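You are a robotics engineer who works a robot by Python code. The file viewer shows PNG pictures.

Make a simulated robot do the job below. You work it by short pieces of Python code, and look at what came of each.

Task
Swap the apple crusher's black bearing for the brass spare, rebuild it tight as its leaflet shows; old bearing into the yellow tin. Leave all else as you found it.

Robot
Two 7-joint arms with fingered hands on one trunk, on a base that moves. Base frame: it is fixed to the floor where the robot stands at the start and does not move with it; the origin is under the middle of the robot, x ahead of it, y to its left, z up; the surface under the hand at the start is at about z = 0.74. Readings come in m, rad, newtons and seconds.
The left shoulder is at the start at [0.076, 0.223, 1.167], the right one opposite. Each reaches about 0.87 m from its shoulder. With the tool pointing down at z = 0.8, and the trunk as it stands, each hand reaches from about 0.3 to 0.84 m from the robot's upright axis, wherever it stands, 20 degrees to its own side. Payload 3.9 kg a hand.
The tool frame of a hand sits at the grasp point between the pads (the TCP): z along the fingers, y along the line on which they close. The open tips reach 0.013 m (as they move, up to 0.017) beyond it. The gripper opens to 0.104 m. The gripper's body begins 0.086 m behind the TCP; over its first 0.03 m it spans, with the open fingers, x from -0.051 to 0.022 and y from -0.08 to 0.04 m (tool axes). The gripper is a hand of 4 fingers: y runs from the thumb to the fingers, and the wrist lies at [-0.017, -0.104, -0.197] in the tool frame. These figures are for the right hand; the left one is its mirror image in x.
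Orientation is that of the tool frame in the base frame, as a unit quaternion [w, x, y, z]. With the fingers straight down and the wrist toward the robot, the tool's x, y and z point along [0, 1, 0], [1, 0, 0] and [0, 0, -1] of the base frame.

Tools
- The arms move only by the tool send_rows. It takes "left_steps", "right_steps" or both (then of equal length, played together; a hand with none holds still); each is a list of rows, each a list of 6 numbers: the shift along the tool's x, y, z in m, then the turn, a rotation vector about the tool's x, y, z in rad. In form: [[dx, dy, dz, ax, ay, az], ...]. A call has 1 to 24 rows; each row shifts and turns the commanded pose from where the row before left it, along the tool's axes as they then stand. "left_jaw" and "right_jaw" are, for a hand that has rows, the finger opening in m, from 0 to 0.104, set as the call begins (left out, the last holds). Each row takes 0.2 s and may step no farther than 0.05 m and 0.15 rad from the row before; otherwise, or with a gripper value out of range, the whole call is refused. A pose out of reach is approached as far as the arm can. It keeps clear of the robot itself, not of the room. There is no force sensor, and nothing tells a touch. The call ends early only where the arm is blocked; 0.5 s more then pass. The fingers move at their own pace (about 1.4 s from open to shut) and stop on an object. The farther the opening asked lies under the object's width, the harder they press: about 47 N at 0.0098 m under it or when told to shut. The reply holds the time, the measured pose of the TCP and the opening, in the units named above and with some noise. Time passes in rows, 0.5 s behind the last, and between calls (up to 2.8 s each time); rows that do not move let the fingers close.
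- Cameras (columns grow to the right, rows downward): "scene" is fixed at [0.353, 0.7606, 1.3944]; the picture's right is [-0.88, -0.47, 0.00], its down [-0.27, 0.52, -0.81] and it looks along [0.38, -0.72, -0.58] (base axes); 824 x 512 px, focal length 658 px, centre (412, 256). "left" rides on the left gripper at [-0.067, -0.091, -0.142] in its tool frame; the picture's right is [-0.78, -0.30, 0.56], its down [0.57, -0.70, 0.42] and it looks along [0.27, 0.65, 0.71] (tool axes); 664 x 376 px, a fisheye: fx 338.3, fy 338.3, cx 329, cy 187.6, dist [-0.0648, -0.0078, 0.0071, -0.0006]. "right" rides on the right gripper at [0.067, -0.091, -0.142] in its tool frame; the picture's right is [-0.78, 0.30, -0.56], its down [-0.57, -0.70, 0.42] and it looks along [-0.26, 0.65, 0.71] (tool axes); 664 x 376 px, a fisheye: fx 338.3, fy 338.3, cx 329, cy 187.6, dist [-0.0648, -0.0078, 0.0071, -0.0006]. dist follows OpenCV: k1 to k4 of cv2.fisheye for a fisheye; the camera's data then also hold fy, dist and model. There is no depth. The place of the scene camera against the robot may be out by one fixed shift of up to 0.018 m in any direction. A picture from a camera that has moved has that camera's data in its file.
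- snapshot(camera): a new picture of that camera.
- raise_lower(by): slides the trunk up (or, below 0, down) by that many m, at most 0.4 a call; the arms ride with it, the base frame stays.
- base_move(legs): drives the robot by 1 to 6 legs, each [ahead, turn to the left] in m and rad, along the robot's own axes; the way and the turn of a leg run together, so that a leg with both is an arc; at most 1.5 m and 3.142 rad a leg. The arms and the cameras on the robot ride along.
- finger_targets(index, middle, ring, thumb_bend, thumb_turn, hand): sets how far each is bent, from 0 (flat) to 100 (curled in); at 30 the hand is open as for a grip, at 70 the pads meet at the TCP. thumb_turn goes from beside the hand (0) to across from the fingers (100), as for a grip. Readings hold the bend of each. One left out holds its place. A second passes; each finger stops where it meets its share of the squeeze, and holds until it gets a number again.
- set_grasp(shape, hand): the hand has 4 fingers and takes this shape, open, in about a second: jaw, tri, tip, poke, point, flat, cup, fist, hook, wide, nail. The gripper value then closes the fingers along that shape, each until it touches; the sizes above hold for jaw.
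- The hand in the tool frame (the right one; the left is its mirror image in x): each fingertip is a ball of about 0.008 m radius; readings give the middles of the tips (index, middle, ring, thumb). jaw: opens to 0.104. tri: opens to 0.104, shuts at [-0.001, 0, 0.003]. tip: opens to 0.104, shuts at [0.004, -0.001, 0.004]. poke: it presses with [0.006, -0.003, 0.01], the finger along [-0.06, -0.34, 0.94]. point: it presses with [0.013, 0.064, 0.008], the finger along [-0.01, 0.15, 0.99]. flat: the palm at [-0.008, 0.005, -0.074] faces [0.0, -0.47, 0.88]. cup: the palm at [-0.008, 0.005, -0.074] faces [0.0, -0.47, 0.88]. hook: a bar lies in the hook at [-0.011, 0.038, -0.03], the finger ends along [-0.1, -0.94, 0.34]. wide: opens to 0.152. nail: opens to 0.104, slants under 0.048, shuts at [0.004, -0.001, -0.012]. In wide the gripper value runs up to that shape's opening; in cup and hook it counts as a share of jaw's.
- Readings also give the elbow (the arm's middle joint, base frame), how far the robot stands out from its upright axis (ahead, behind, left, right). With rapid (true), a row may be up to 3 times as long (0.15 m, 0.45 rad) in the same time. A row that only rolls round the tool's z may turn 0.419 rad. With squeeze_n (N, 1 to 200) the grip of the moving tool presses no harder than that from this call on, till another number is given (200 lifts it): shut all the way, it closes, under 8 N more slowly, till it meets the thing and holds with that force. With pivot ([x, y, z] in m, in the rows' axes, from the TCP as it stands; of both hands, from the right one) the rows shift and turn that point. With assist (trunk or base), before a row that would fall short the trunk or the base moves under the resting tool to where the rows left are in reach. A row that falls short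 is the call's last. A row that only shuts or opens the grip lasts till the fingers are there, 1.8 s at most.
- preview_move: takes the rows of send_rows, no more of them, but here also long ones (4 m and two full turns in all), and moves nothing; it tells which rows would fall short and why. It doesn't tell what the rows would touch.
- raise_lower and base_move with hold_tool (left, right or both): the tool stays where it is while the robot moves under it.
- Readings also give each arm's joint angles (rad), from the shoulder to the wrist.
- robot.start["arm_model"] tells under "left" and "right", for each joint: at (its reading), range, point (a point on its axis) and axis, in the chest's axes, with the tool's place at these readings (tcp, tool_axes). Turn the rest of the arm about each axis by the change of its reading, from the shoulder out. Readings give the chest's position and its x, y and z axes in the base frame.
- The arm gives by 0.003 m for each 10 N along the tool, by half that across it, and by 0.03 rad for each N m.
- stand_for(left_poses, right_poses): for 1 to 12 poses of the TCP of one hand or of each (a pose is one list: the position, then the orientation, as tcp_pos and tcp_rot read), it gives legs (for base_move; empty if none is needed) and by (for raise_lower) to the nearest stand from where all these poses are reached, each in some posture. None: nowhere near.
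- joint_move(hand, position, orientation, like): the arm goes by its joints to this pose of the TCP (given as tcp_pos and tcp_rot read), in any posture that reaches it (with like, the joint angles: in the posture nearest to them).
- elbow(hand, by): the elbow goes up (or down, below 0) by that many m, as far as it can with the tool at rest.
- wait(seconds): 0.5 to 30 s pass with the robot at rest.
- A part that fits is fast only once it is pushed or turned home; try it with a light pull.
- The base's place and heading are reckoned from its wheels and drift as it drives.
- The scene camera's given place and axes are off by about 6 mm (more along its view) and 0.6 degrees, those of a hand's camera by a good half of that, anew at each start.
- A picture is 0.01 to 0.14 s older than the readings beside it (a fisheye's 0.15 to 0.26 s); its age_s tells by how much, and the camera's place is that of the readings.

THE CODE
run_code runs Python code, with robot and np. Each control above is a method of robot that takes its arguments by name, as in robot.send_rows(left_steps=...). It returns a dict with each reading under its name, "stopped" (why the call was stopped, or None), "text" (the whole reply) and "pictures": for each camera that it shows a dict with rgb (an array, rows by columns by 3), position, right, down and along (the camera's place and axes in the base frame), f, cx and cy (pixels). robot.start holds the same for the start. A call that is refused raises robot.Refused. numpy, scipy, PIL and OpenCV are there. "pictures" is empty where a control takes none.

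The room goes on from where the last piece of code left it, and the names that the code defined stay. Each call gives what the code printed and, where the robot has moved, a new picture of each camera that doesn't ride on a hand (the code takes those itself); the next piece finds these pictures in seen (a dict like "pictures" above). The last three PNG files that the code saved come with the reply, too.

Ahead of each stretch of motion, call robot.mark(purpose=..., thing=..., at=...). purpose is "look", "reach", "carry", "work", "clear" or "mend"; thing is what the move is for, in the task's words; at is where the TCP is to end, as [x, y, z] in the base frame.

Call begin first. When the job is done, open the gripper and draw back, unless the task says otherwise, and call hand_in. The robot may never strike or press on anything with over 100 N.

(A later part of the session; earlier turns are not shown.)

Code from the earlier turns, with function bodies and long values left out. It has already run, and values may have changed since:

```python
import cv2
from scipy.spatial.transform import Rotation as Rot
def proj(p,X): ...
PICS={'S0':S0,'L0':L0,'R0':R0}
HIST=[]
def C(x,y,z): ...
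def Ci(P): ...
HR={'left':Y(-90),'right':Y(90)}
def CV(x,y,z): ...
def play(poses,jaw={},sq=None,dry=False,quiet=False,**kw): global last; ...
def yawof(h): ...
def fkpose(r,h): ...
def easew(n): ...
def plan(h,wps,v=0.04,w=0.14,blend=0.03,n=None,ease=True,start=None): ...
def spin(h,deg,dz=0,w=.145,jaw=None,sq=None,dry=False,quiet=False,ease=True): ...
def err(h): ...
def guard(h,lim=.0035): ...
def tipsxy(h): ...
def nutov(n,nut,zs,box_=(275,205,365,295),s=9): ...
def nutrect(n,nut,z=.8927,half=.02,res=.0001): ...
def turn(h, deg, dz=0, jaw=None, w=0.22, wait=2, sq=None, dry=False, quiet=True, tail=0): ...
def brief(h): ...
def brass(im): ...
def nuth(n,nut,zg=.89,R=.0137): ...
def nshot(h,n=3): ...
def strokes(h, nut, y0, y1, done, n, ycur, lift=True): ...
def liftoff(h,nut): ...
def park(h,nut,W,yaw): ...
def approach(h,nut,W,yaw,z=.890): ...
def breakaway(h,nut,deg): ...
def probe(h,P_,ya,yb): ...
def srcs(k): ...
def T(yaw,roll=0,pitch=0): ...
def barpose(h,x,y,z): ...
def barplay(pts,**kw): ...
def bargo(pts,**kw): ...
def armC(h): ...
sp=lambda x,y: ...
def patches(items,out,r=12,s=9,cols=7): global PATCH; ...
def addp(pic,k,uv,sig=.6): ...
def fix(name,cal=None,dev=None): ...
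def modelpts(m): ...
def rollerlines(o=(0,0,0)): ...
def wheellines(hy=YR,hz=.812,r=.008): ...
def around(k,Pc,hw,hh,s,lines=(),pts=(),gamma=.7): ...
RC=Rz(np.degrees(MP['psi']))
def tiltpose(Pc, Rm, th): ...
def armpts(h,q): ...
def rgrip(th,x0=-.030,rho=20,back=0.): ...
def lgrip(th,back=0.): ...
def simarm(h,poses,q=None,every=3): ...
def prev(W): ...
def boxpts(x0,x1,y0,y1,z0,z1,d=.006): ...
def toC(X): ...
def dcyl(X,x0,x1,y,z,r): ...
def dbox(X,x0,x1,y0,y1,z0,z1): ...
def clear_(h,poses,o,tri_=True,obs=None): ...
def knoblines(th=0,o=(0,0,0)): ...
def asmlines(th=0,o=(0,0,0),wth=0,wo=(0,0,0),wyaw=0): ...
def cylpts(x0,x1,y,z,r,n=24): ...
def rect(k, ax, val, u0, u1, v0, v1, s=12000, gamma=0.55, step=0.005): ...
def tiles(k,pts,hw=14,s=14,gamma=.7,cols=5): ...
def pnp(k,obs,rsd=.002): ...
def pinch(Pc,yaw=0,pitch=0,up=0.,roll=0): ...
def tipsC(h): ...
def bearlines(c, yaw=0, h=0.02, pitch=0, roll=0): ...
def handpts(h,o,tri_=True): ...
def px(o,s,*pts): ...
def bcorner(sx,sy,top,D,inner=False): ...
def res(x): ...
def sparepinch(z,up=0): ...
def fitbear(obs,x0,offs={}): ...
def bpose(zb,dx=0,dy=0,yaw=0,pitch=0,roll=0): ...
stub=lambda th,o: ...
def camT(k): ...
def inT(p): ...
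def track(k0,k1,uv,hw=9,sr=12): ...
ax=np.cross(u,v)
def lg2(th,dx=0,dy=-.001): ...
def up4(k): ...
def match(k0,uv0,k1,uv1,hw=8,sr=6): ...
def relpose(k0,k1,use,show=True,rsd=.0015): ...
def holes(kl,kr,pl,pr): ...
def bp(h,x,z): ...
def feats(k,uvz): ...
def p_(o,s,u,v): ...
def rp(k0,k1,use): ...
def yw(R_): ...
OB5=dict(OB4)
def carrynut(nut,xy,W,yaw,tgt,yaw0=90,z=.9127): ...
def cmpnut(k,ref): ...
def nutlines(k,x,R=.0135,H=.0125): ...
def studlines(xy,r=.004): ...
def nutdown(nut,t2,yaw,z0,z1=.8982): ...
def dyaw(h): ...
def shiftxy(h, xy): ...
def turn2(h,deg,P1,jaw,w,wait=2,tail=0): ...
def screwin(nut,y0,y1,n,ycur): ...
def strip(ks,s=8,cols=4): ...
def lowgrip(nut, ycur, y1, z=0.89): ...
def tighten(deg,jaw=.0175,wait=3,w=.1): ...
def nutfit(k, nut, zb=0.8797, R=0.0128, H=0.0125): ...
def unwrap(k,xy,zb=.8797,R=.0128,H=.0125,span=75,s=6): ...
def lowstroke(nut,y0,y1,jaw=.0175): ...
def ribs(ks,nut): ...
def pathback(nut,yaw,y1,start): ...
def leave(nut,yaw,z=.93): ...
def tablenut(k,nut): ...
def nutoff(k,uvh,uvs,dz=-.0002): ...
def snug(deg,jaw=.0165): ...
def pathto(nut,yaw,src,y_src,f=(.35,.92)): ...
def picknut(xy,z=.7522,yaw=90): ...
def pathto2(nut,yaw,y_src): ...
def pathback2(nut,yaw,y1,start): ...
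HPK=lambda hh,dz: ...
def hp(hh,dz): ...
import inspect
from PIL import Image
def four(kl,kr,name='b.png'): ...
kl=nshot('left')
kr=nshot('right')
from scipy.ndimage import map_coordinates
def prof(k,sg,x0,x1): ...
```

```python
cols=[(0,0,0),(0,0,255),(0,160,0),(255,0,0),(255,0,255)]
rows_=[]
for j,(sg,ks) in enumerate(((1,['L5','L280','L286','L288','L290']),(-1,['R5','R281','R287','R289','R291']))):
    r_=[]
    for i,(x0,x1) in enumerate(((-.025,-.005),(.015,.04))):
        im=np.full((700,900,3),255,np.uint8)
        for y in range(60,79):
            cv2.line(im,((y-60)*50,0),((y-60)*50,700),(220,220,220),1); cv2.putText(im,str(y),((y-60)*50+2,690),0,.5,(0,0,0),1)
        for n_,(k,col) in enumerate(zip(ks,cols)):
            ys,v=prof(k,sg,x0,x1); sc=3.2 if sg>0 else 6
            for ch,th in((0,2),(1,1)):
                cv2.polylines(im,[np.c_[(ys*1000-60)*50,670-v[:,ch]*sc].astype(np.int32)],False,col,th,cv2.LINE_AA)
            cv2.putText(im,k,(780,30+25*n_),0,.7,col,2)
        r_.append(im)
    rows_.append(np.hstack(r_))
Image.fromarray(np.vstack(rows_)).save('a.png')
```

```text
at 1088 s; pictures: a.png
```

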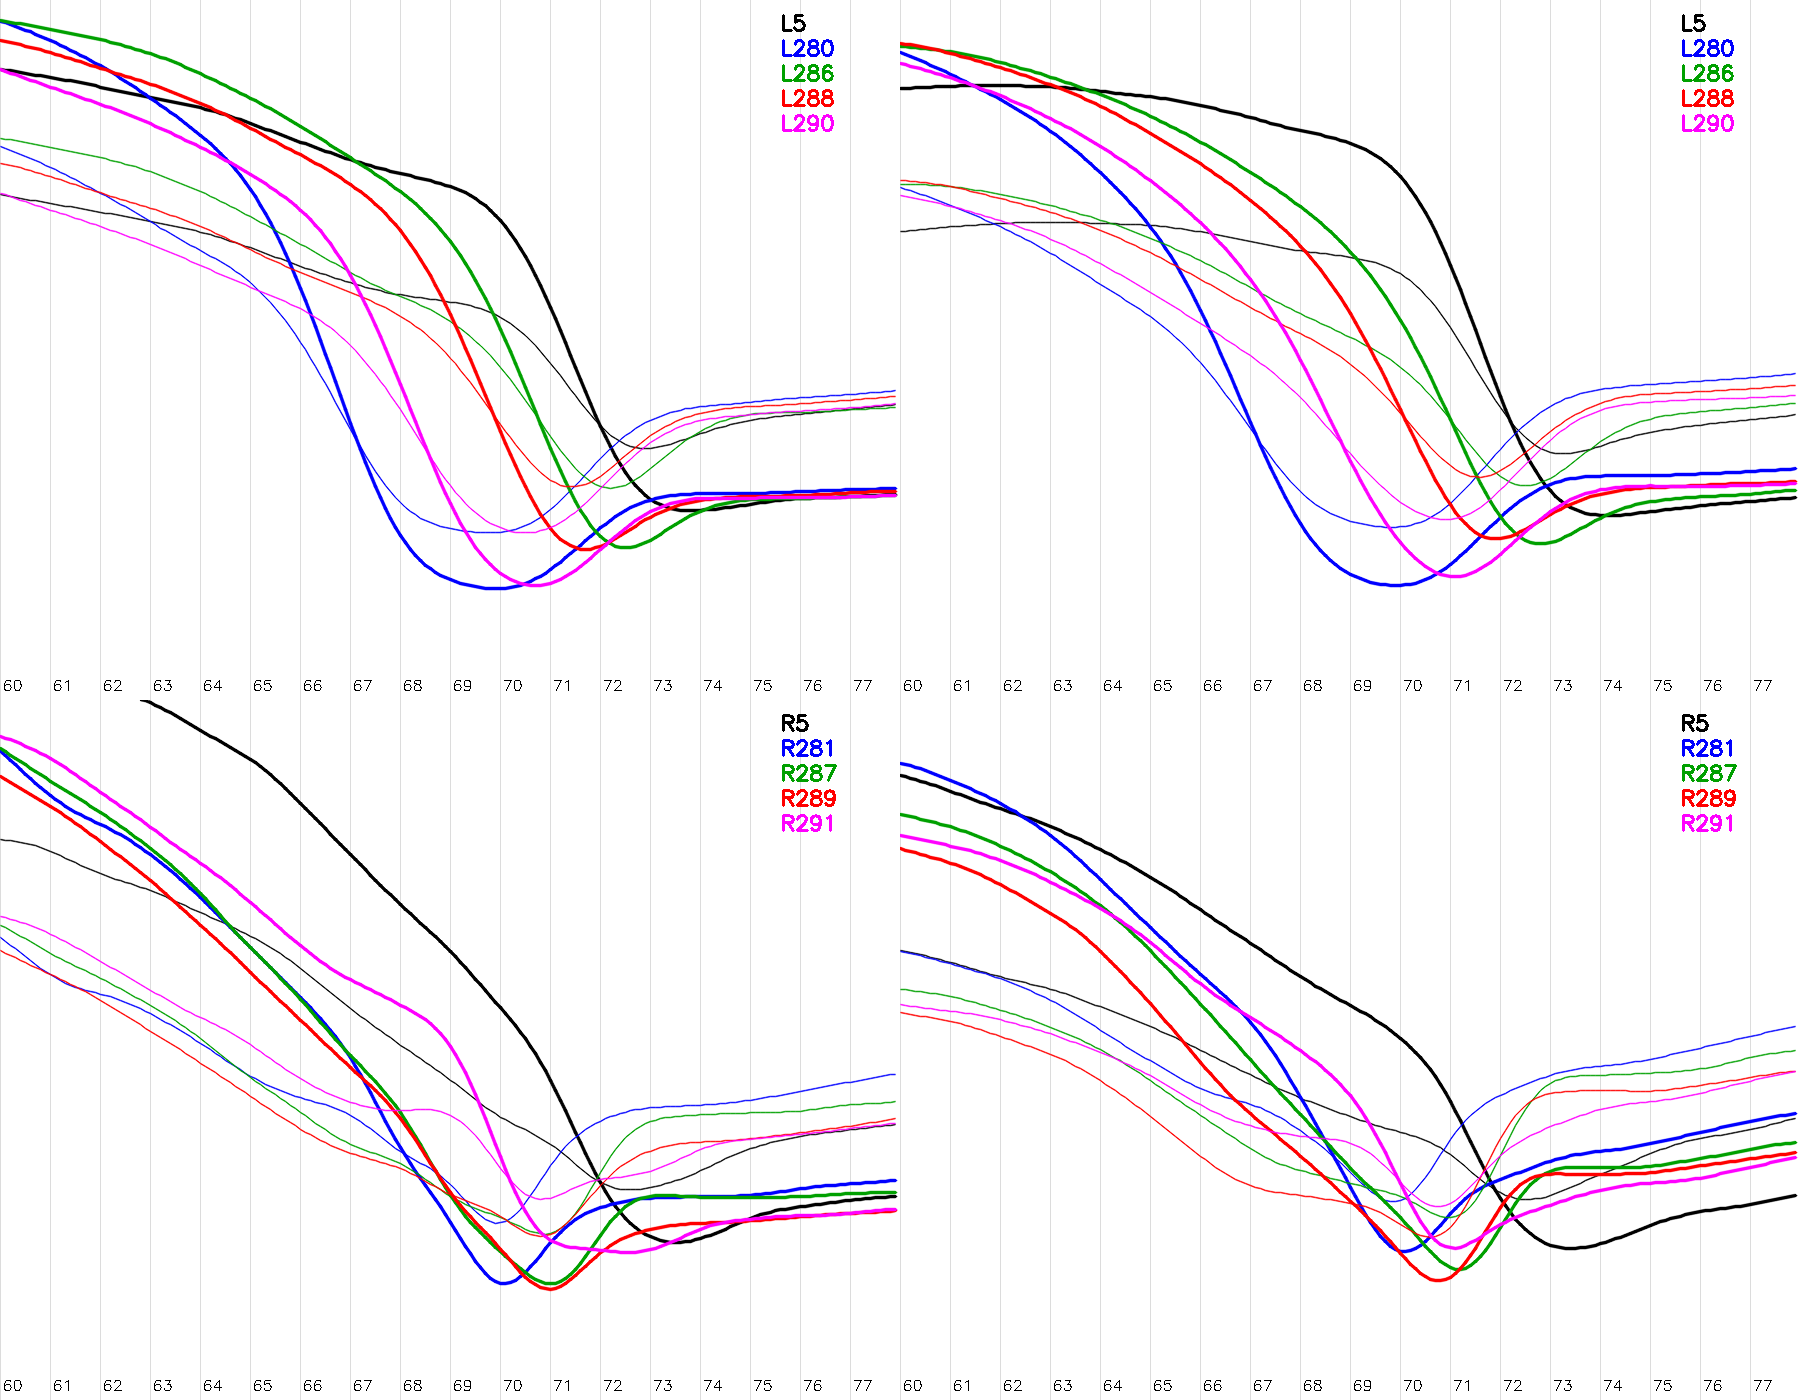

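```python
for sg in (1,-1):
    print('side',sg)
    out=[]
    for k in PICS:
        try: c=fix(k)
        except Exception as e: continue
        if k[0] not in 'LR': continue
        p=Ci(c['position']); P=C(0,sg*.065,.865); d=P-c['position']; dist=np.linalg.norm(d)
        if d@c['along']/dist<.45 or dist>.36: continue
        uv=proj(c,np.array([P]))[0]
        if not(20<uv[0]<644 and 20<uv[1]<356): continue
        out.append((round((p[1]-sg*.065)*sg/(p[2]-.865),2),k,round(dist,2),round(p[0],2)))
    print(sorted(out))
```

```text
4(-0.48), 'R261', np.float64(0.22), np.float64(-0.11)), (np.float64(-0.48), 'R262', np.float64(0.22), np.float64(-0.11)), (np.float64(-0.48), 'R263', np.float64(0.22), np.float64(-0.11)), (np.float64(-0.48), 'R264', np.float64(0.22), np.float64(-0.11)), (np.float64(-0.48), 'R265', np.float64(0.22), np.float64(-0.11)), (np.float64(-0.48), 'R268', np.float64(0.22), np.float64(-0.11)), (np.float64(-0.47), 'L183', np.float64(0.26), np.float64(-0.16)), (np.float64(-0.45), 'L181', np.float64(0.27), np.float64(-0.15)), (np.float64(-0.45), 'L193', np.float64(0.22), np.float64(-0.03)), (np.float64(-0.45), 'L84', np.float64(0.22), np.float64(-0.03)), (np.float64(-0.45), 'L88', np.float64(0.23), np.float64(-0.03)), (np.float64(-0.45), 'R267', np.float64(0.22), np.float64(-0.12)), (np.float64(-0.45), 'R29', np.float64(0.22), np.float64(-0.12)), (np.float64(-0.45), 'R31', np.float64(0.22), np.float64(-0.12)), (np.float64(-0.44), 'L96', np.float64(0.27), np.float64(-0.16)), (np.float64(-0.44), 'R28', np.float64(0.22), np.float64(-0.12)), (np.float64(-0.44), 'R33', np.float64(0.22), np.float64(-0.12)), (np.float64(-0.4), 'R14', np.float64(0.22), np.float64(-0.13)), (np.float64(-0.38), 'R11', np.float64(0.27), np.float64(-0.08)), (np.float64(-0.35), 'R271',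 np.float64(0.27), np.float64(-0.1)), (np.float64(-0.33), 'R46', np.float64(0.23), np.float64(0.15)), (np.float64(-0.28), 'R22', np.float64(0.23), np.float64(-0.15)), (np.float64(-0.28), 'R240', np.float64(0.24), np.float64(0.15)), (np.float64(-0.28), 'R242', np.float64(0.24), np.float64(0.15)), (np.float64(-0.28), 'R246', np.float64(0.24), np.float64(0.15)), (np.float64(-0.27), 'R241', np.float64(0.24), np.float64(0.15)), (np.float64(-0.27), 'R243', np.float64(0.24), np.float64(0.15)), (np.float64(-0.27), 'R244', np.float64(0.24), np.float64(0.15)), (np.float64(-0.27), 'R245', np.float64(0.24), np.float64(0.15)), (np.float64(-0.26), 'R68', np.float64(0.18), np.float64(0.02)), (np.float64(-0.26), 'R72', np.float64(0.18), np.float64(0.02)), (np.float64(-0.25), 'R69', np.float64(0.18), np.float64(0.02)), (np.float64(-0.25), 'R70', np.float64(0.18), np.float64(0.03)), (np.float64(-0.25), 'R71', np.float64(0.18), np.float64(0.03)), (np.float64(-0.25), 'R73', np.float64(0.18), np.float64(0.02)), (np.float64(-0.25), 'R74', np.float64(0.18), np.float64(0.02)), (np.float64(-0.25), 'R75', np.float64(0.18), np.float64(0.02)), (np.float64(-0.25), 'R76', np.float64(0.18), np.float64(0.02)), (np.float64(-0.24), 'R20', np.float64(0.26), np.float64(-0.15)), (np.float64(-0.24), 'R21', np.float64(0.26), np.float64(-0.15)), (np.float64(-0.24), 'R77', np.float64(0.19), np.float64(0.03)), (np.float64(-0.21), 'R23', np.float64(0.24), np.float64(-0.16)), (np.float64(-0.19), 'R188', np.float64(0.23), np.float64(-0.15)), (np.float64(-0.19), 'R87', np.float64(0.17), np.float64(-0.03)), (np.float64(-0.19), 'R95', np.float64(0.23), np.float64(-0.15)), (np.float64(-0.17), 'R184', np.float64(0.24), np.float64(-0.15)), (np.float64(-0.17), 'R186', np.float64(0.24), np.float64(-0.15)), (np.float64(-0.16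), 'R182', np.float64(0.25), np.float64(-0.15)), (np.float64(-0.16), 'R97', np.float64(0.25), np.float64(-0.15)), (np.float64(-0.12), 'R247', np.float64(0.18), np.float64(-0.04)), (np.float64(-0.12), 'R250', np.float64(0.17), np.float64(-0.04)), (np.float64(-0.11), 'R266', np.float64(0.24), np.float64(-0.17)), (np.float64(0.13), 'L157', np.float64(0.27), np.float64(-0.16)), (np.float64(0.14), 'R36', np.float64(0.18), np.float64(0.05)), (np.float64(0.14), 'R37', np.float64(0.18), np.float64(0.05)), (np.float64(0.14), 'R39', np.float64(0.18), np.float64(0.05)), (np.float64(0.14), 'R40', np.float64(0.2), np.float64(0.05)), (np.float64(0.15), 'L131', np.float64(0.26), np.float64(-0.16)), (np.float64(0.18), 'L136', np.float64(0.24), np.float64(-0.16)), (np.float64(0.19), 'L132', np.float64(0.22), np.float64(-0.16)), (np.float64(0.22), 'L134', np.float64(0.22), np.float64(-0.16)), (np.float64(0.29), 'R25', np.float64(0.25), np.float64(-0.17)), (np.float64(0.29), 'R279', np.float64(0.33), np.float64(-0.08)), (np.float64(0.29), 'R3', np.float64(0.33), np.float64(-0.08)), (np.float64(0.31), 'R24', np.float64(0.24), np.float64(-0.17)), (np.float64(0.32), 'L144', np.float64(0.27), np.float64(-0.19)), (np.float64(0.32), 'R281', np.float64(0.31), np.float64(-0.08)), (np.float64(0.33), 'L151', np.float64(0.23), np.float64(-0.14)), (np.float64(0.33), 'R283', np.float64(0.3), np.float64(-0.08)), (np.float64(0.33), 'R285', np.float64(0.3), np.float64(-0.08)), (np.float64(0.33), 'R287', np.float64(0.3), np.float64(-0.08)), (np.float64(0.33), 'R289', np.float64(0.3), np.float64(-0.08)), (np.float64(0.34), 'R291', np.float64(0.3), np.float64(-0.08)), (np.float64(0.34), 'R5', np.float64(0.29), np.float64(-0.08)), (np.float64(0.36), 'R4', np.float64(0.28), np.float64(-0.08)), (np.float64(0.41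), 'L138', np.float64(0.24), np.float64(-0.18)), (np.float64(0.44), 'L142', np.float64(0.23), np.float64(-0.18)), (np.float64(0.48), 'L140', np.float64(0.22), np.float64(-0.18)), (np.float64(0.49), 'L153', np.float64(0.22), np.float64(-0.14)), (np.float64(0.51), 'L155', np.float64(0.21), np.float64(-0.14)), (np.float64(0.57), 'R114', np.float64(0.23), np.float64(-0.04)), (np.float64(0.59), 'R116', np.float64(0.23), np.float64(-0.05)), (np.float64(0.59), 'R118', np.float64(0.23), np.float64(-0.05)), (np.float64(0.59), 'R120', np.float64(0.22), np.float64(-0.05)), (np.float64(0.59), 'R122', np.float64(0.22), np.float64(-0.05)), (np.float64(0.61), 'R167', np.float64(0.22), np.float64(-0.02)), (np.float64(0.61), 'R169', np.float64(0.22), np.float64(-0.03)), (np.float64(0.61), 'R171', np.float64(0.22), np.float64(-0.03)), (np.float64(0.61), 'R173', np.float64(0.22), np.float64(-0.03)), (np.float64(0.62), 'R15', np.float64(0.24), np.float64(-0.13)), (np.float64(0.67), 'R123', np.float64(0.18), np.float64(-0.06)), (np.float64(0.67), 'R124', np.float64(0.18), np.float64(-0.06)), (np.float64(0.68), 'R126', np.float64(0.18), np.float64(-0.06)), (np.float64(0.68), 'R162', np.float64(0.18), np.float64(-0.05)), (np.float64(0.68), 'R165', np.float64(0.18), np.float64(-0.04)), (np.float64(0.7), 'R238', np.float64(0.24), np.float64(0.06)), (np.float64(0.71), 'R54', np.float64(0.24), np.float64(0.07)), (np.float64(0.73), 'R239', np.float64(0.24), np.float64(0.06)), (np.float64(0.76), 'R26', np.float64(0.23), np.float64(-0.05)), (np.float64(0.77), 'R48', np.float64(0.23), np.float64(0.07)), (np.float64(0.77), 'R50', np.float64(0.23), np.float64(0.07)), (np.float64(0.77), 'R51', np.float64(0.23), np.float64(0.07)), (np.float64(0.77), 'R52', np.float64(0.23), np.float64(0.07)), (np.float64(0.77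), 'R53', np.float64(0.23), np.float64(0.07)), (np.float64(0.78), 'R47', np.float64(0.23), np.float64(0.06)), (np.float64(0.78), 'R49', np.float64(0.23), np.float64(0.07)), (np.float64(1.16), 'L90', np.float64(0.26), np.float64(-0.12)), (np.float64(1.43), 'L179', np.float64(0.24), np.float64(-0.12)), (np.float64(1.58), 'L191', np.float64(0.24), np.float64(-0.12)), (np.float64(1.59), 'L176', np.float64(0.24), np.float64(-0.12)), (np.float64(1.59), 'R91', np.float64(0.3), np.float64(-0.11)), (np.float64(1.84), 'L189', np.float64(0.23), np.float64(-0.12)), (np.float64(2.1), 'R55', np.float64(0.3), np.float64(-0.29)), (np.float64(2.17), 'L98', np.float64(0.22), np.float64(-0.12)), (np.float64(2.2), 'L177', np.float64(0.22), np.float64(-0.12)), (np.float64(2.45), 'L92', np.float64(0.22), np.float64(-0.12)), (np.float64(2.6), 'R255', np.float64(0.33), np.float64(-0.29)), (np.float64(4.43), 'R41', np.float64(0.33), np.float64(-0.29)), (np.float64(4.54), 'R42', np.float64(0.33), np.float64(-0.29)), (np.float64(4.63), 'R43', np.float64(0.33), np.float64(-0.29)), (np.float64(5.08), 'L172', np.float64(0.33), np.float64(-0.31)), (np.float64(5.48), 'L117', np.float64(0.34), np.float64(-0.31)), (np.float64(5.56), 'L115', np.float64(0.34), np.float64(-0.31)), (np.float64(18.98), 'L174', np.float64(0.36), np.float64(-0.34))]
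at 1088 s; pictures: none, as the robot has not moved
```

```python
ks=['R247','R250','R68','R87','R36','R240','R266','R24','R15','R271','R22','R279']
ims=[rect(k,2,.865,-.085,-.045,-.06,.06,s=8000,gamma=.5) for k in ks]
Image.fromarray(np.vstack([np.hstack(ims[:6]),np.hstack(ims[6:])])).save('a.png')
```

```text
at 1088 s; pictures: a.png
```

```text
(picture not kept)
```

```python
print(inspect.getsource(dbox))
print({k:v for k,v in OB5.items()} if isinstance(OB5,dict) else OB5)
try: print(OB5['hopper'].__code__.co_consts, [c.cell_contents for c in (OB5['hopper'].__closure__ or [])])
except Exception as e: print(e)
for k in ['L5','L6','L7','L8','R6','R7','R8','R9','L272','L274','L276','L278','R273','R275','R277','R279']:
    if k in PICS: print(k,Ci(fix(k)['position']).round(3))
print(list(PICS)[:40]); print(list(PICS)[-40:])
```

```text
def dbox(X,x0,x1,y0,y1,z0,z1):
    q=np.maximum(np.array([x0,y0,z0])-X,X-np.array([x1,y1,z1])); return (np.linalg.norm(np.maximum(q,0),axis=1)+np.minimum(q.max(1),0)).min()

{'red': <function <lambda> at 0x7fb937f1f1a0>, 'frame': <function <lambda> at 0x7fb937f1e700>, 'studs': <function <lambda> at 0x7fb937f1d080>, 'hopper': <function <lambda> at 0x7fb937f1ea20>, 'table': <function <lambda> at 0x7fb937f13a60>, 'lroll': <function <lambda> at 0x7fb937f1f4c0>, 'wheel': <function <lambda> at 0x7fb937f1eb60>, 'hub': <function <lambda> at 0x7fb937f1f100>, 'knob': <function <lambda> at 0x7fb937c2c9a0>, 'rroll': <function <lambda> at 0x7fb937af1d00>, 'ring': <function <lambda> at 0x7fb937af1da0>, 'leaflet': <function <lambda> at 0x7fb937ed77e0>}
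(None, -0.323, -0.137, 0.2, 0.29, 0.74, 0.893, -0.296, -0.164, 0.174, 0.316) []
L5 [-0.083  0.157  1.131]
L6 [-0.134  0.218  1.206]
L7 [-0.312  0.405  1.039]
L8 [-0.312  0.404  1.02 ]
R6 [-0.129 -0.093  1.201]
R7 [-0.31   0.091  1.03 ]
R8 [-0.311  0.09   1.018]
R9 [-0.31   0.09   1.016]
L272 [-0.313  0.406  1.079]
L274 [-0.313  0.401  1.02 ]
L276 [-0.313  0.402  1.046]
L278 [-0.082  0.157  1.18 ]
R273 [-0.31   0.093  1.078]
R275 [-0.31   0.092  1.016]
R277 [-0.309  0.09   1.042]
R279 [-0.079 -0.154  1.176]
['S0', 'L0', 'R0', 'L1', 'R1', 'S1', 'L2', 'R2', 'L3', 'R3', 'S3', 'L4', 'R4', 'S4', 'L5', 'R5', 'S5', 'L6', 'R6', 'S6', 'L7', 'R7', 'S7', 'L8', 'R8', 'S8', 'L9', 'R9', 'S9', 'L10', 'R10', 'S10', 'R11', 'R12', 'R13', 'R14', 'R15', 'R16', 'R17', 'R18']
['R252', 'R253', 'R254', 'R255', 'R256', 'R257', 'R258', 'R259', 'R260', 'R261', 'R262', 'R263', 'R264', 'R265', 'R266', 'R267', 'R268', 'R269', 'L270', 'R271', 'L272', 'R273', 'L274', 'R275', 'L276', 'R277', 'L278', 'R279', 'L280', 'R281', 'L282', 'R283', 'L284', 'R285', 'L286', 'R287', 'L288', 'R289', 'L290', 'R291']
at 1088 s; pictures: none, as the robot has not moved
```

```python
cand=[]
keys=list(PICS); i0=keys.index('L10'); i1=keys.index('L272')
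for nm,Pc in (('Rfar',(-.181,.18,.745)),('Lfar',(-.181,.31,.745))):
    P=C(*Pc)
    for k in keys[i0:i1]:
        if k[0] not in 'LR': continue
        c=fix(k); d=P-c['position']; dist=np.linalg.norm(d)
        if d@c['along']/dist<.35: continue
        uv=proj(c,np.array([P]))[0]
        if not(15<uv[0]<649 and 15<uv[1]<361): continue
        dc=RC.T@d/dist
        if dc[0]>-.1: continue
        cand.append((round(float(dist),2),nm,k,dc.round(2).tolist()))
cand.sort(); print(len(cand))
for c_ in cand[:60]: print(c_)
```

```text
122
(0.29, 'Rfar', 'R235', [-0.1, 0.08, -0.99])
(0.38, 'Rfar', 'R224', [-0.6, 0.21, -0.77])
(0.38, 'Rfar', 'R58', [-0.6, 0.21, -0.77])
(0.38, 'Rfar', 'R59', [-0.6, 0.21, -0.77])
(0.38, 'Rfar', 'R60', [-0.6, 0.21, -0.77])
(0.38, 'Rfar', 'R61', [-0.6, 0.21, -0.77])
(0.38, 'Rfar', 'R62', [-0.6, 0.21, -0.77])
(0.38, 'Rfar', 'R63', [-0.6, 0.21, -0.78])
(0.39, 'Rfar', 'R223', [-0.59, 0.21, -0.78])
(0.39, 'Rfar', 'R64', [-0.58, 0.2, -0.79])
(0.4, 'Rfar', 'R222', [-0.58, 0.2, -0.79])
(0.41, 'Rfar', 'R201', [-0.48, 0.48, -0.73])
(0.41, 'Rfar', 'R68', [-0.5, 0.49, -0.71])
(0.41, 'Rfar', 'R69', [-0.5, 0.49, -0.71])
(0.41, 'Rfar', 'R70', [-0.5, 0.49, -0.71])
(0.41, 'Rfar', 'R71', [-0.5, 0.49, -0.71])
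(0.41, 'Rfar', 'R72', [-0.5, 0.49, -0.71])
(0.41, 'Rfar', 'R73', [-0.5, 0.49, -0.71])
(0.41, 'Rfar', 'R74', [-0.5, 0.49, -0.71])
(0.41, 'Rfar', 'R75', [-0.5, 0.49, -0.71])
(0.41, 'Rfar', 'R76', [-0.5, 0.49, -0.72])
(0.42, 'Rfar', 'R200', [-0.48, 0.48, -0.74])
(0.42, 'Rfar', 'R77', [-0.5, 0.48, -0.72])
(0.45, 'Rfar', 'R123', [-0.27, 0.76, -0.59])
(0.45, 'Rfar', 'R124', [-0.27, 0.76, -0.59])
(0.45, 'Rfar', 'R126', [-0.27, 0.76, -0.59])
(0.45, 'Rfar', 'R15', [-0.12, 0.77, -0.63])
(0.45, 'Rfar', 'R162', [-0.3, 0.76, -0.58])
(0.45, 'Rfar', 'R165', [-0.3, 0.76, -0.58])
(0.46, 'Rfar', 'R159', [-0.27, 0.74, -0.62])
(0.46, 'Rfar', 'R161', [-0.3, 0.75, -0.6])
(0.49, 'Lfar', 'R201', [-0.41, 0.67, -0.62])
(0.49, 'Lfar', 'R68', [-0.42, 0.68, -0.6])
(0.49, 'Lfar', 'R69', [-0.42, 0.68, -0.6])
(0.49, 'Lfar', 'R70', [-0.42, 0.68, -0.6])
(0.49, 'Lfar', 'R71', [-0.42, 0.68, -0.6])
(0.49, 'Lfar', 'R72', [-0.42, 0.68, -0.6])
(0.49, 'Lfar', 'R73', [-0.42, 0.68, -0.6])
(0.49, 'Lfar', 'R74', [-0.42, 0.68, -0.6])
(0.49, 'Lfar', 'R75', [-0.42, 0.68, -0.6])
(0.49, 'Lfar', 'R76', [-0.42, 0.68, -0.6])
(0.49, 'Lfar', 'R77', [-0.42, 0.67, -0.61])
(0.49, 'Rfar', 'R116', [-0.27, 0.73, -0.63])
(0.49, 'Rfar', 'R118', [-0.27, 0.73, -0.63])
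(0.49, 'Rfar', 'R120', [-0.27, 0.73, -0.63])
(0.49, 'Rfar', 'R122', [-0.27, 0.73, -0.63])
(0.49, 'Rfar', 'R128', [-0.25, 0.7, -0.67])
(0.5, 'Lfar', 'R200', [-0.41, 0.67, -0.62])
(0.5, 'Rfar', 'R114', [-0.28, 0.72, -0.64])
(0.5, 'Rfar', 'R167', [-0.31, 0.72, -0.62])
(0.5, 'Rfar', 'R169', [-0.31, 0.72, -0.62])
(0.5, 'Rfar', 'R171', [-0.31, 0.72, -0.62])
(0.5, 'Rfar', 'R173', [-0.31, 0.72, -0.62])
(0.5, 'Rfar', 'R18', [-0.31, 0.76, -0.58])
(0.5, 'Rfar', 'R26', [-0.25, 0.76, -0.59])
(0.53, 'Rfar', 'R19', [-0.25, 0.72, -0.64])
(0.53, 'Rfar', 'R47', [-0.45, 0.71, -0.55])
(0.54, 'Rfar', 'R48', [-0.46, 0.7, -0.54])
(0.54, 'Rfar', 'R49', [-0.46, 0.7, -0.54])
(0.54, 'Rfar', 'R50', [-0.46, 0.7, -0.54])
at 1088 s; pictures: none, as the robot has not moved
```

```python
ims=[]
for k,y,z in (('R279',-.068,.865+.04),('R281',-.068,.872),('R291',-.068,.867),('R287',-.068,.865)):
    for x in (-.049,.049):
        ims.append(around(k,C(x,y,z),20,20,12,gamma=.5))
for k,y,z in (('L278',.068,.865+.04),('L280',.068,.872),('L290',.068,.867),('L286',.068,.865)):
    for x in (-.049,.049):
        ims.append(around(k,C(x,y,z),20,20,12,gamma=.6))
Image.fromarray(np.vstack([np.hstack(ims[i:i+4]) for i in range(0,16,4)])).save('a.png')
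```

```text
at 1088 s; pictures: a.png
```

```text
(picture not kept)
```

```python
def blend(a,b,box,s,g=.6):
    x0,y0,x1,y1=box
    A=cv2.resize(fix(a)['rgb'][y0:y1,x0:x1],None,fx=s,fy=s,interpolation=cv2.INTER_CUBIC).astype(float).mean(2); B=cv2.resize(fix(b)['rgb'][y0:y1,x0:x1],None,fx=s,fy=s,interpolation=cv2.INTER_CUBIC).astype(float).mean(2)
    B*=A.mean()/B.mean()
    return (255*np.clip(np.stack([A,B,B],-1)/255,0,1)**g).astype(np.uint8)
Image.fromarray(blend('R281','R291',(170,50,450,360),6)).save('a.png')
Image.fromarray(blend('L280','L290',(205,50,485,360),6)).save('b.png')
for cm,rd in HIST[-8:]:
    print(rd['time_s'],[ (Ci(cm[hh][0]).round(4).tolist(), Ci(fkpose(rd,hh)[0]).round(4).tolist()) for hh in ('left','right')])
```

```text
1075.5 [([-0.2422, 0.3106, 0.874], [-0.2414, 0.3094, 0.8725]), ([-0.2422, 0.1796, 0.874], [-0.2416, 0.1806, 0.8723])]
1076.9 [([-0.2422, 0.3106, 0.9], [-0.2421, 0.3091, 0.8991]), ([-0.2422, 0.1796, 0.9], [-0.2415, 0.1797, 0.8995])]
1080.8 [([-0.0122, 0.0656, 1.032], [-0.0111, 0.0643, 1.034]), ([-0.0122, -0.0654, 1.032], [-0.0116, -0.0648, 1.0343])]
1082.5 [([-0.0125, 0.0651, 1.003], [-0.0125, 0.0636, 1.0051]), ([-0.0127, -0.0664, 1.003], [-0.0135, -0.0667, 1.0049])]
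1084.3 [([-0.0124, 0.0662, 0.992], [-0.0115, 0.0655, 0.9967]), ([-0.0124, -0.0654, 0.992], [-0.0109, -0.0642, 0.9973])]
1086.2 [([-0.0126, 0.0649, 0.9915], [-0.0109, 0.0639, 0.9961]), ([-0.0128, -0.0667, 0.9915], [-0.011, -0.0655, 0.9961])]
1087.1 [([-0.0126, 0.0651, 0.9975], [-0.0132, 0.0639, 0.9983]), ([-0.0128, -0.0665, 0.9975], [-0.0127, -0.0656, 0.998])]
1087.9 [([-0.0126, 0.0641, 0.9983], [-0.0133, 0.0628, 0.998]), ([-0.0128, -0.0682, 0.9983], [-0.0124, -0.0682, 0.9988])]
at 1088 s; pictures: a.png, b.png
```

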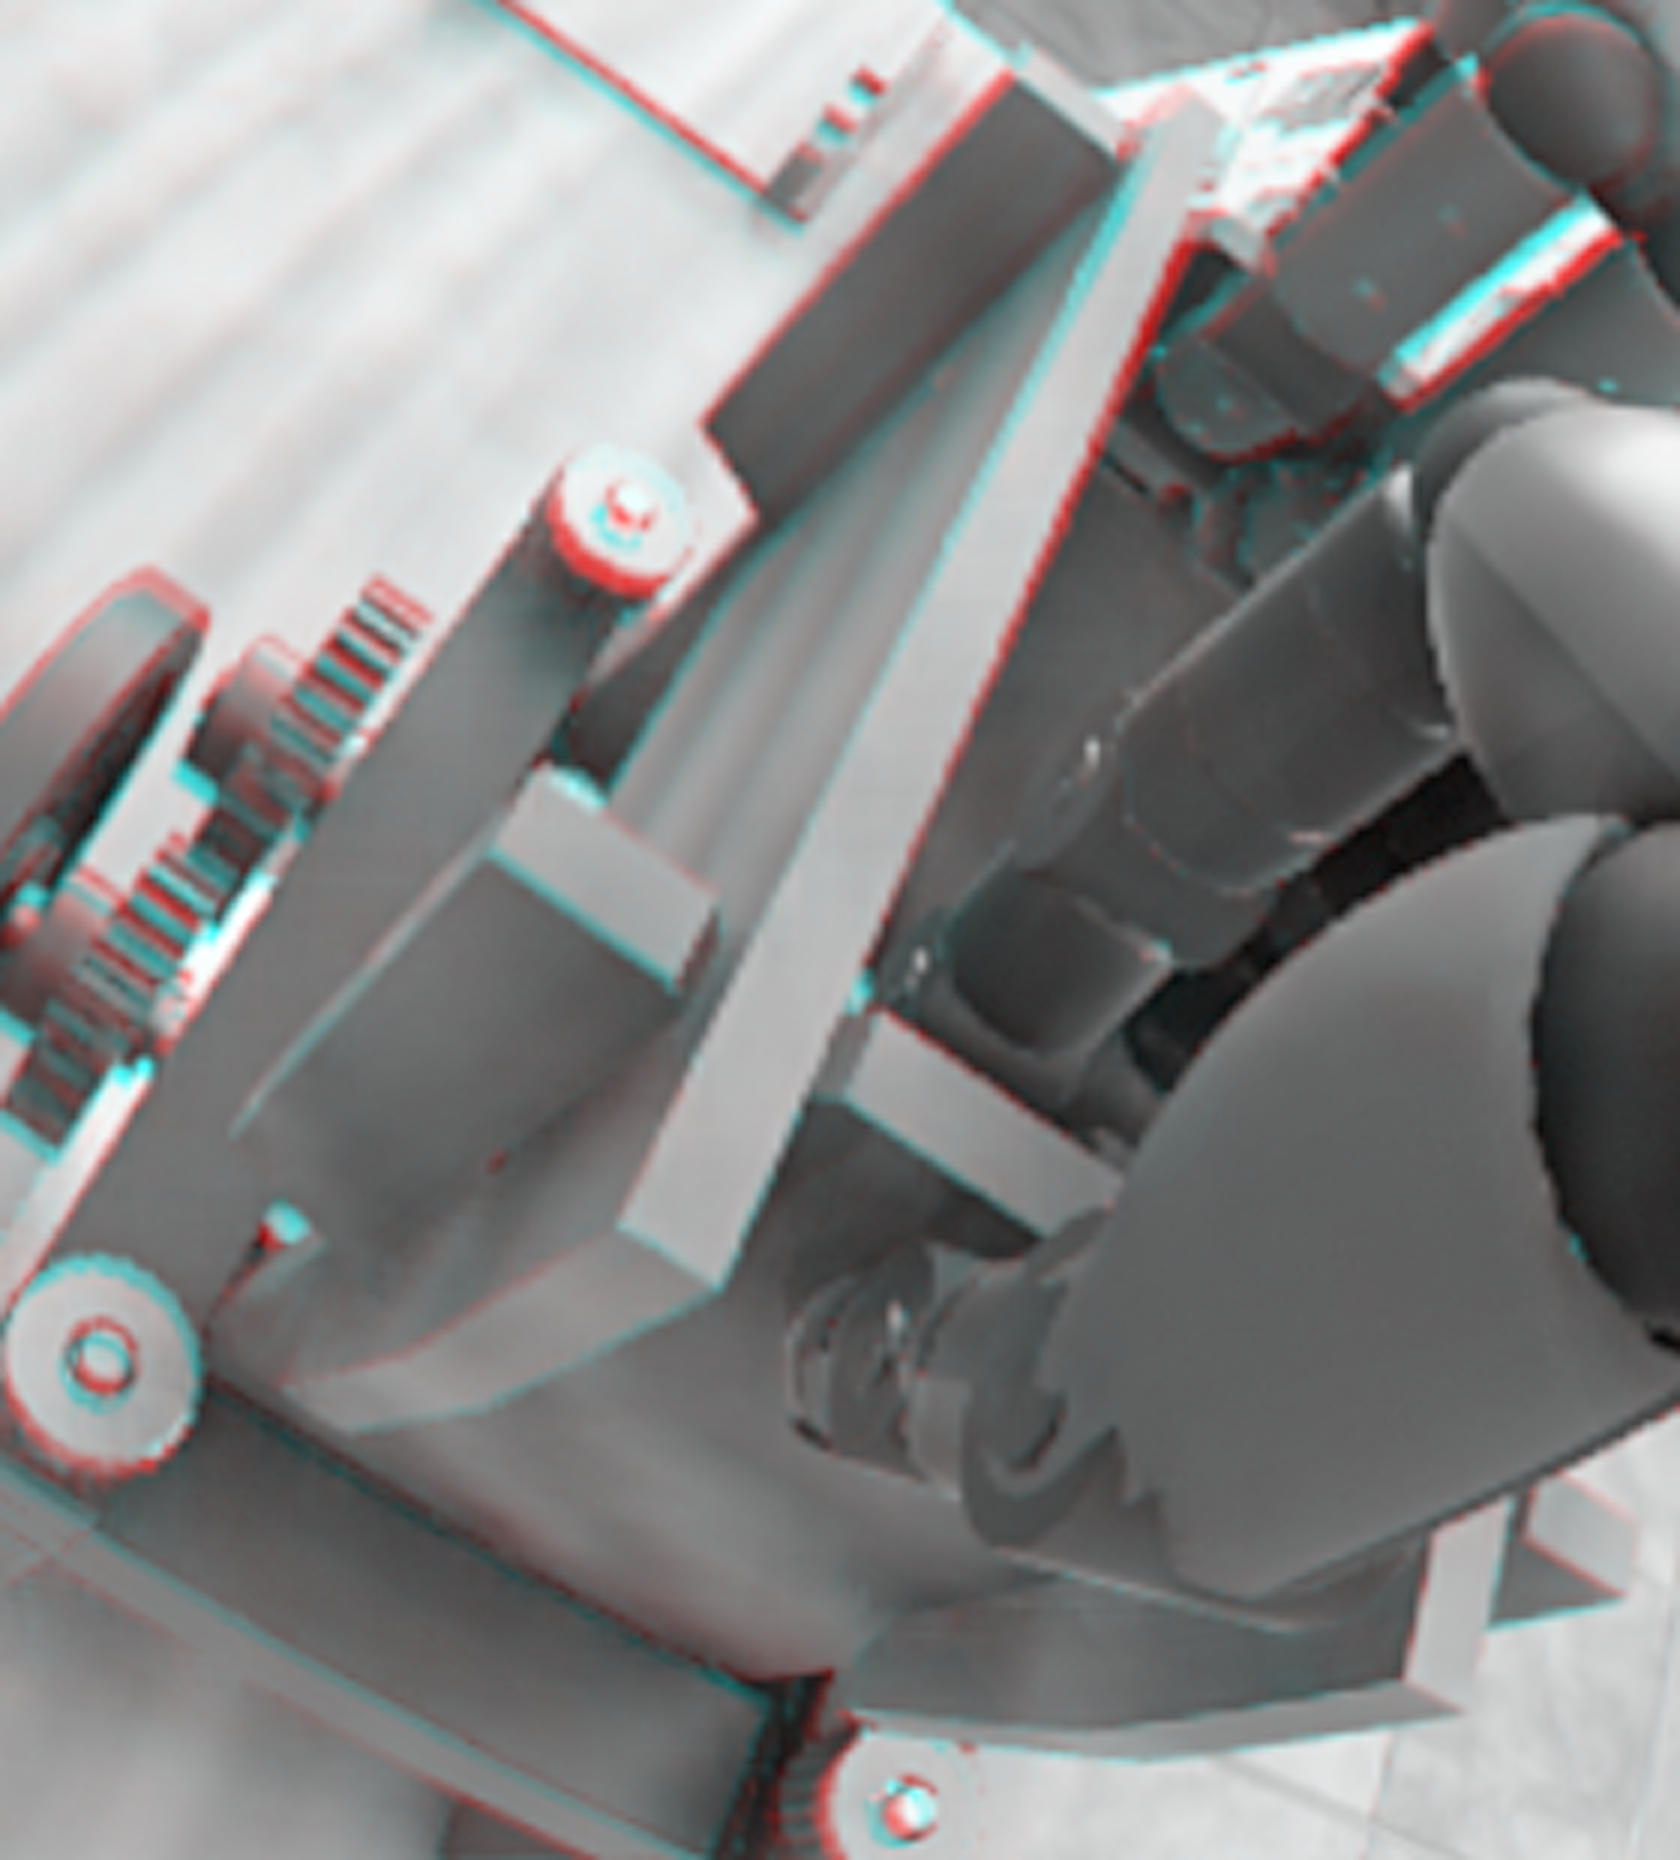

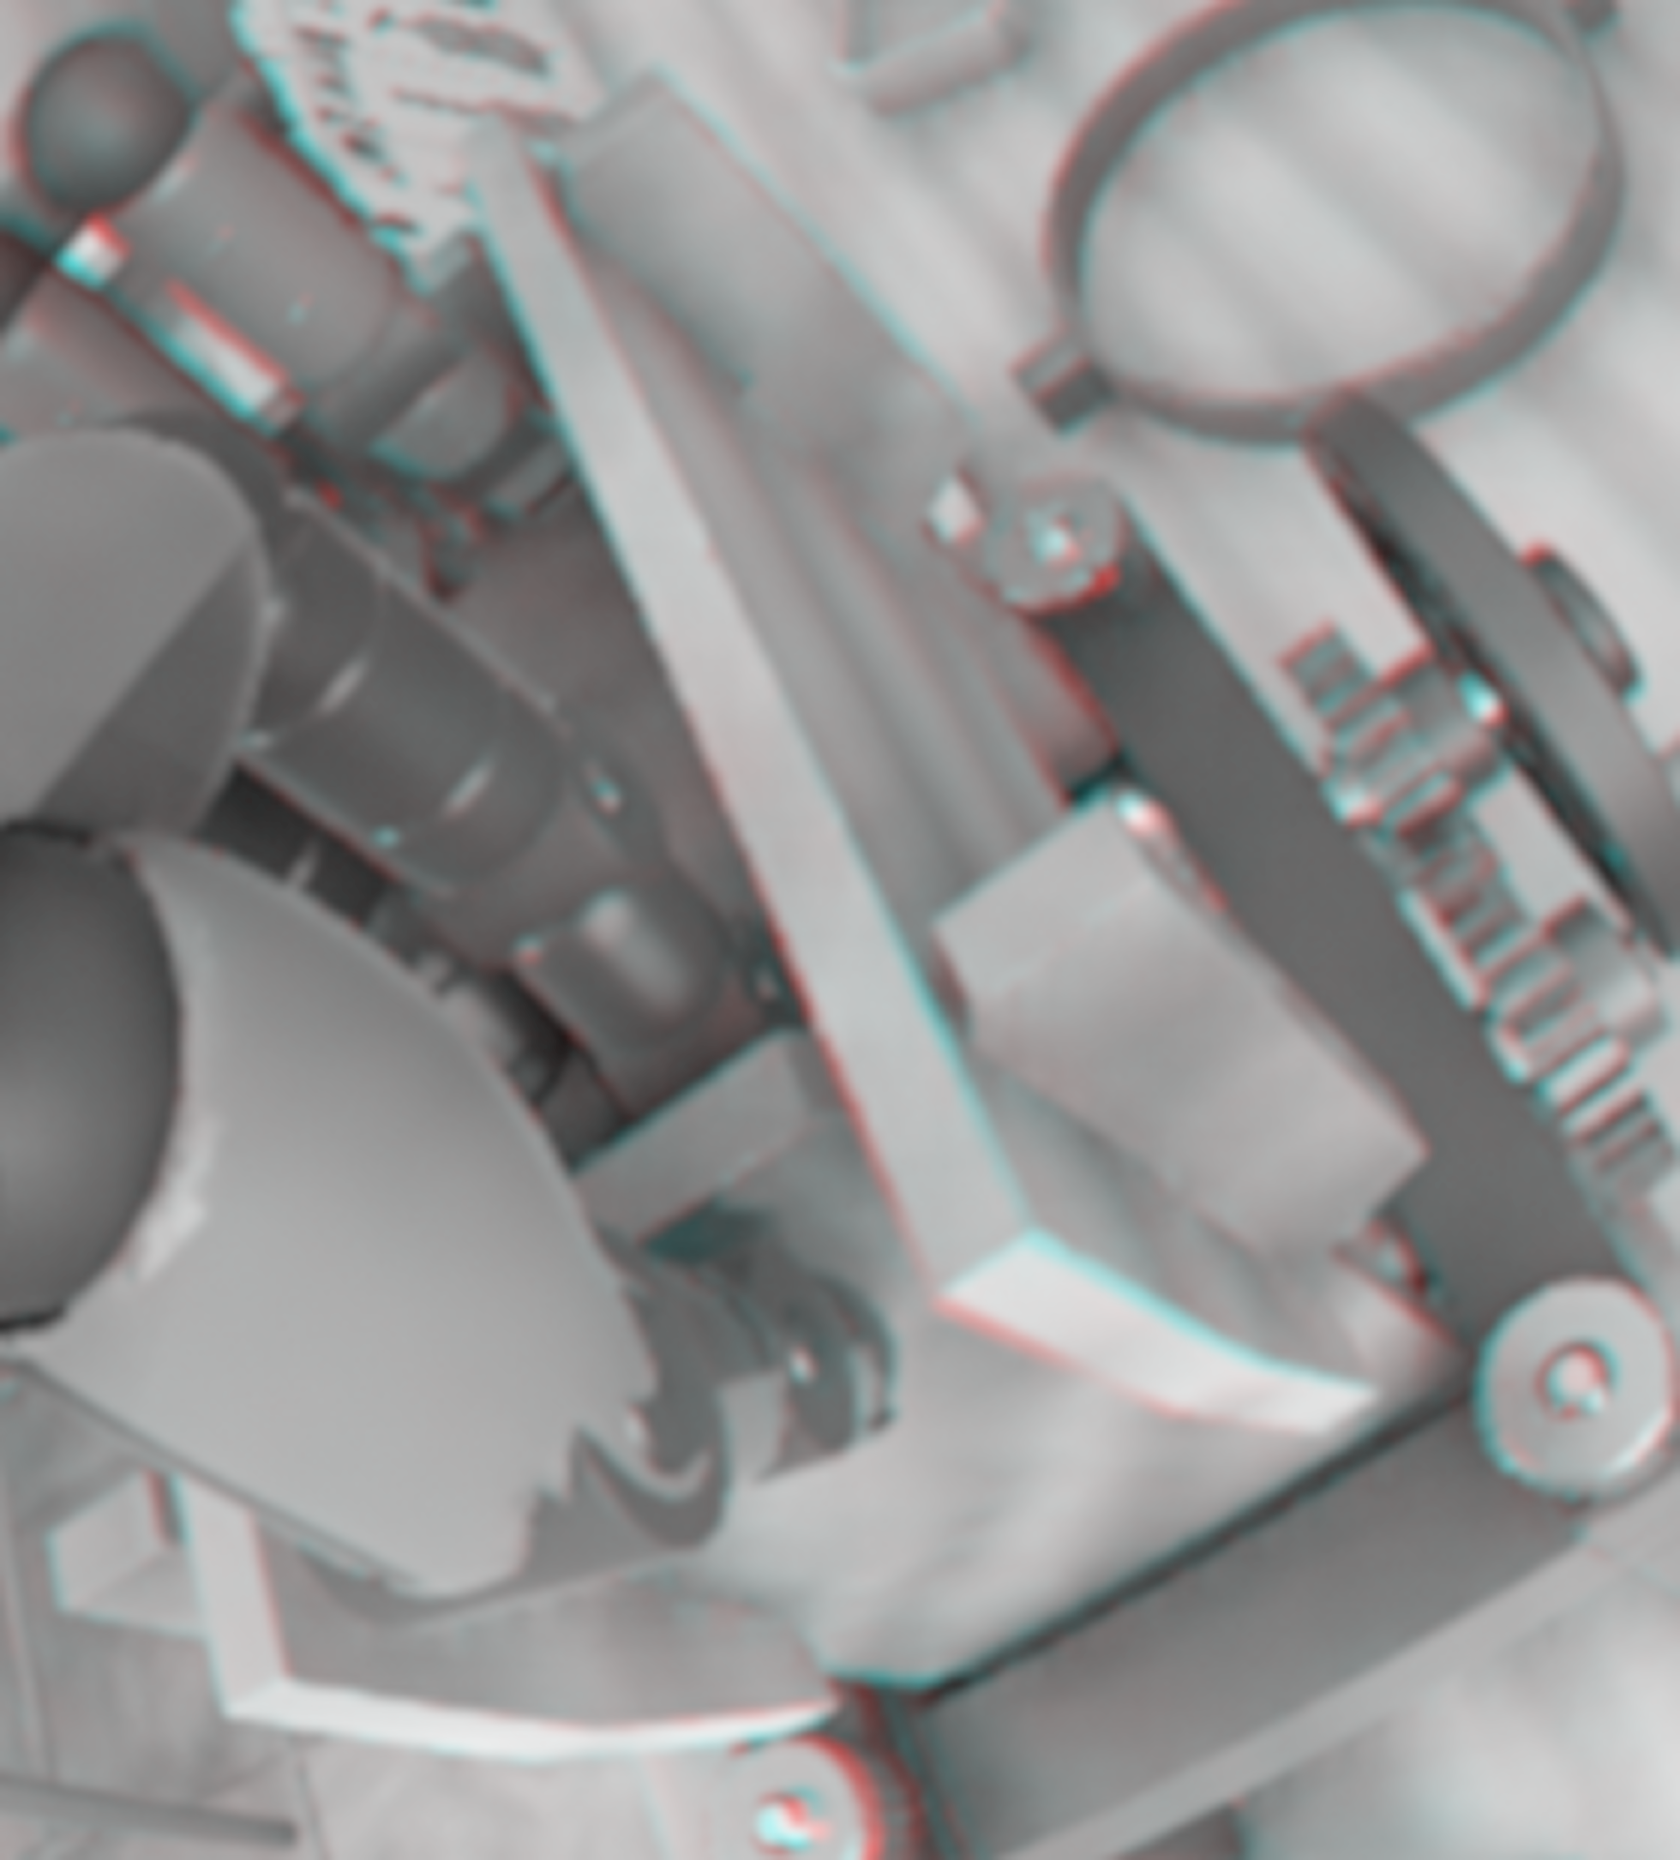

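```python
HR0=dict(HR)
def Rx_(a): return Rot.from_rotvec(CV(1,0,0)*a).as_matrix()
HT={'left':.008,'right':-.015}
HR={hh:Rx_(HT[hh])@HR0[hh] for hh in HT}
HO={'left':np.array([-.0002,-.0002]),'right':np.array([-.0006,-.0014])}
robot.mark(purpose='mend',thing='hopper',at=list(map(float,hp('right',0.0285)[0])))
play({hh:[hp(hh,d) for d in (0.0285,0.0285,0.0285)] for hh in ('left','right')})
def gaps(kl,kr,name='b.png',prevs=('L290','R291')):
    rows_=[]
    for sg,ks in ((1,[prevs[0],kl]),(-1,[prevs[1],kr])):
        r_=[]
        for (x0,x1) in ((-.025,-.005),(.015,.04)):
            im=np.full((500,900,3),255,np.uint8)
            for y in range(60,79):
                cv2.line(im,((y-60)*50,0),((y-60)*50,500),(220,220,220),1); cv2.putText(im,str(y),((y-60)*50+2,490),0,.5,(0,0,0),1)
            for n_,(k,col) in enumerate(zip(ks,[(0,0,255),(255,0,0)])):
                ys,v=prof(k,sg,x0,x1); sc=2.3 if sg>0 else 4.5
                for ch,th in((0,2),(1,1)):
                    cv2.polylines(im,[np.c_[(ys*1000-60)*50,470-v[:,ch]*sc].astype(np.int32)],False,col,th,cv2.LINE_AA)
                cv2.putText(im,k,(780,30+25*n_),0,.7,col,2)
            r_.append(im)
        rows_.append(np.hstack(r_))
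    Image.fromarray(np.vstack(rows_)).save(name)
kl=nshot('left'); kr=nshot('right'); print(kl,kr); four(kl,kr,'a.png'); gaps(kl,kr)
```

```text
left t 1088.6 C [-0.0124  0.0654  0.9985] err [-0.1 -3.  -0.6] fk [ 0.1 -1.2  0.2] deg [-0.01 -0.2  -0.38] [-0.03 -0.16 -0.16] open 0.0026 [71.0, 70.0, 70.0, 65.0, 100.0] q [1.138, 0.744, -0.836, 1.539, 1.752, -1.351, -0.759] cz 1.1925
right t 1088.6 C [-0.0128 -0.0668  0.9985] err [ 0.1 -1.  -0.4] fk [-0.1  0.7  0.5] deg [ 0.05 -0.05  0.08] [ 0.1  -0.06  0.19] open 0.0019 [70.0, 70.0, 69.0, 68.0, 100.0] q [1.246, 1.091, -1.094, 1.744, 1.943, -1.086, -0.658] cz 1.1925
L292 R293
at 1089 s; pictures: scene, a.png, b.png
```

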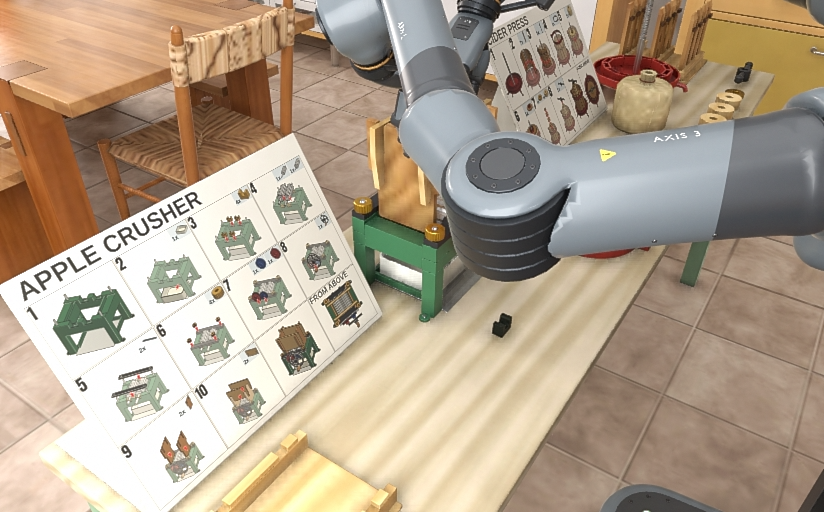

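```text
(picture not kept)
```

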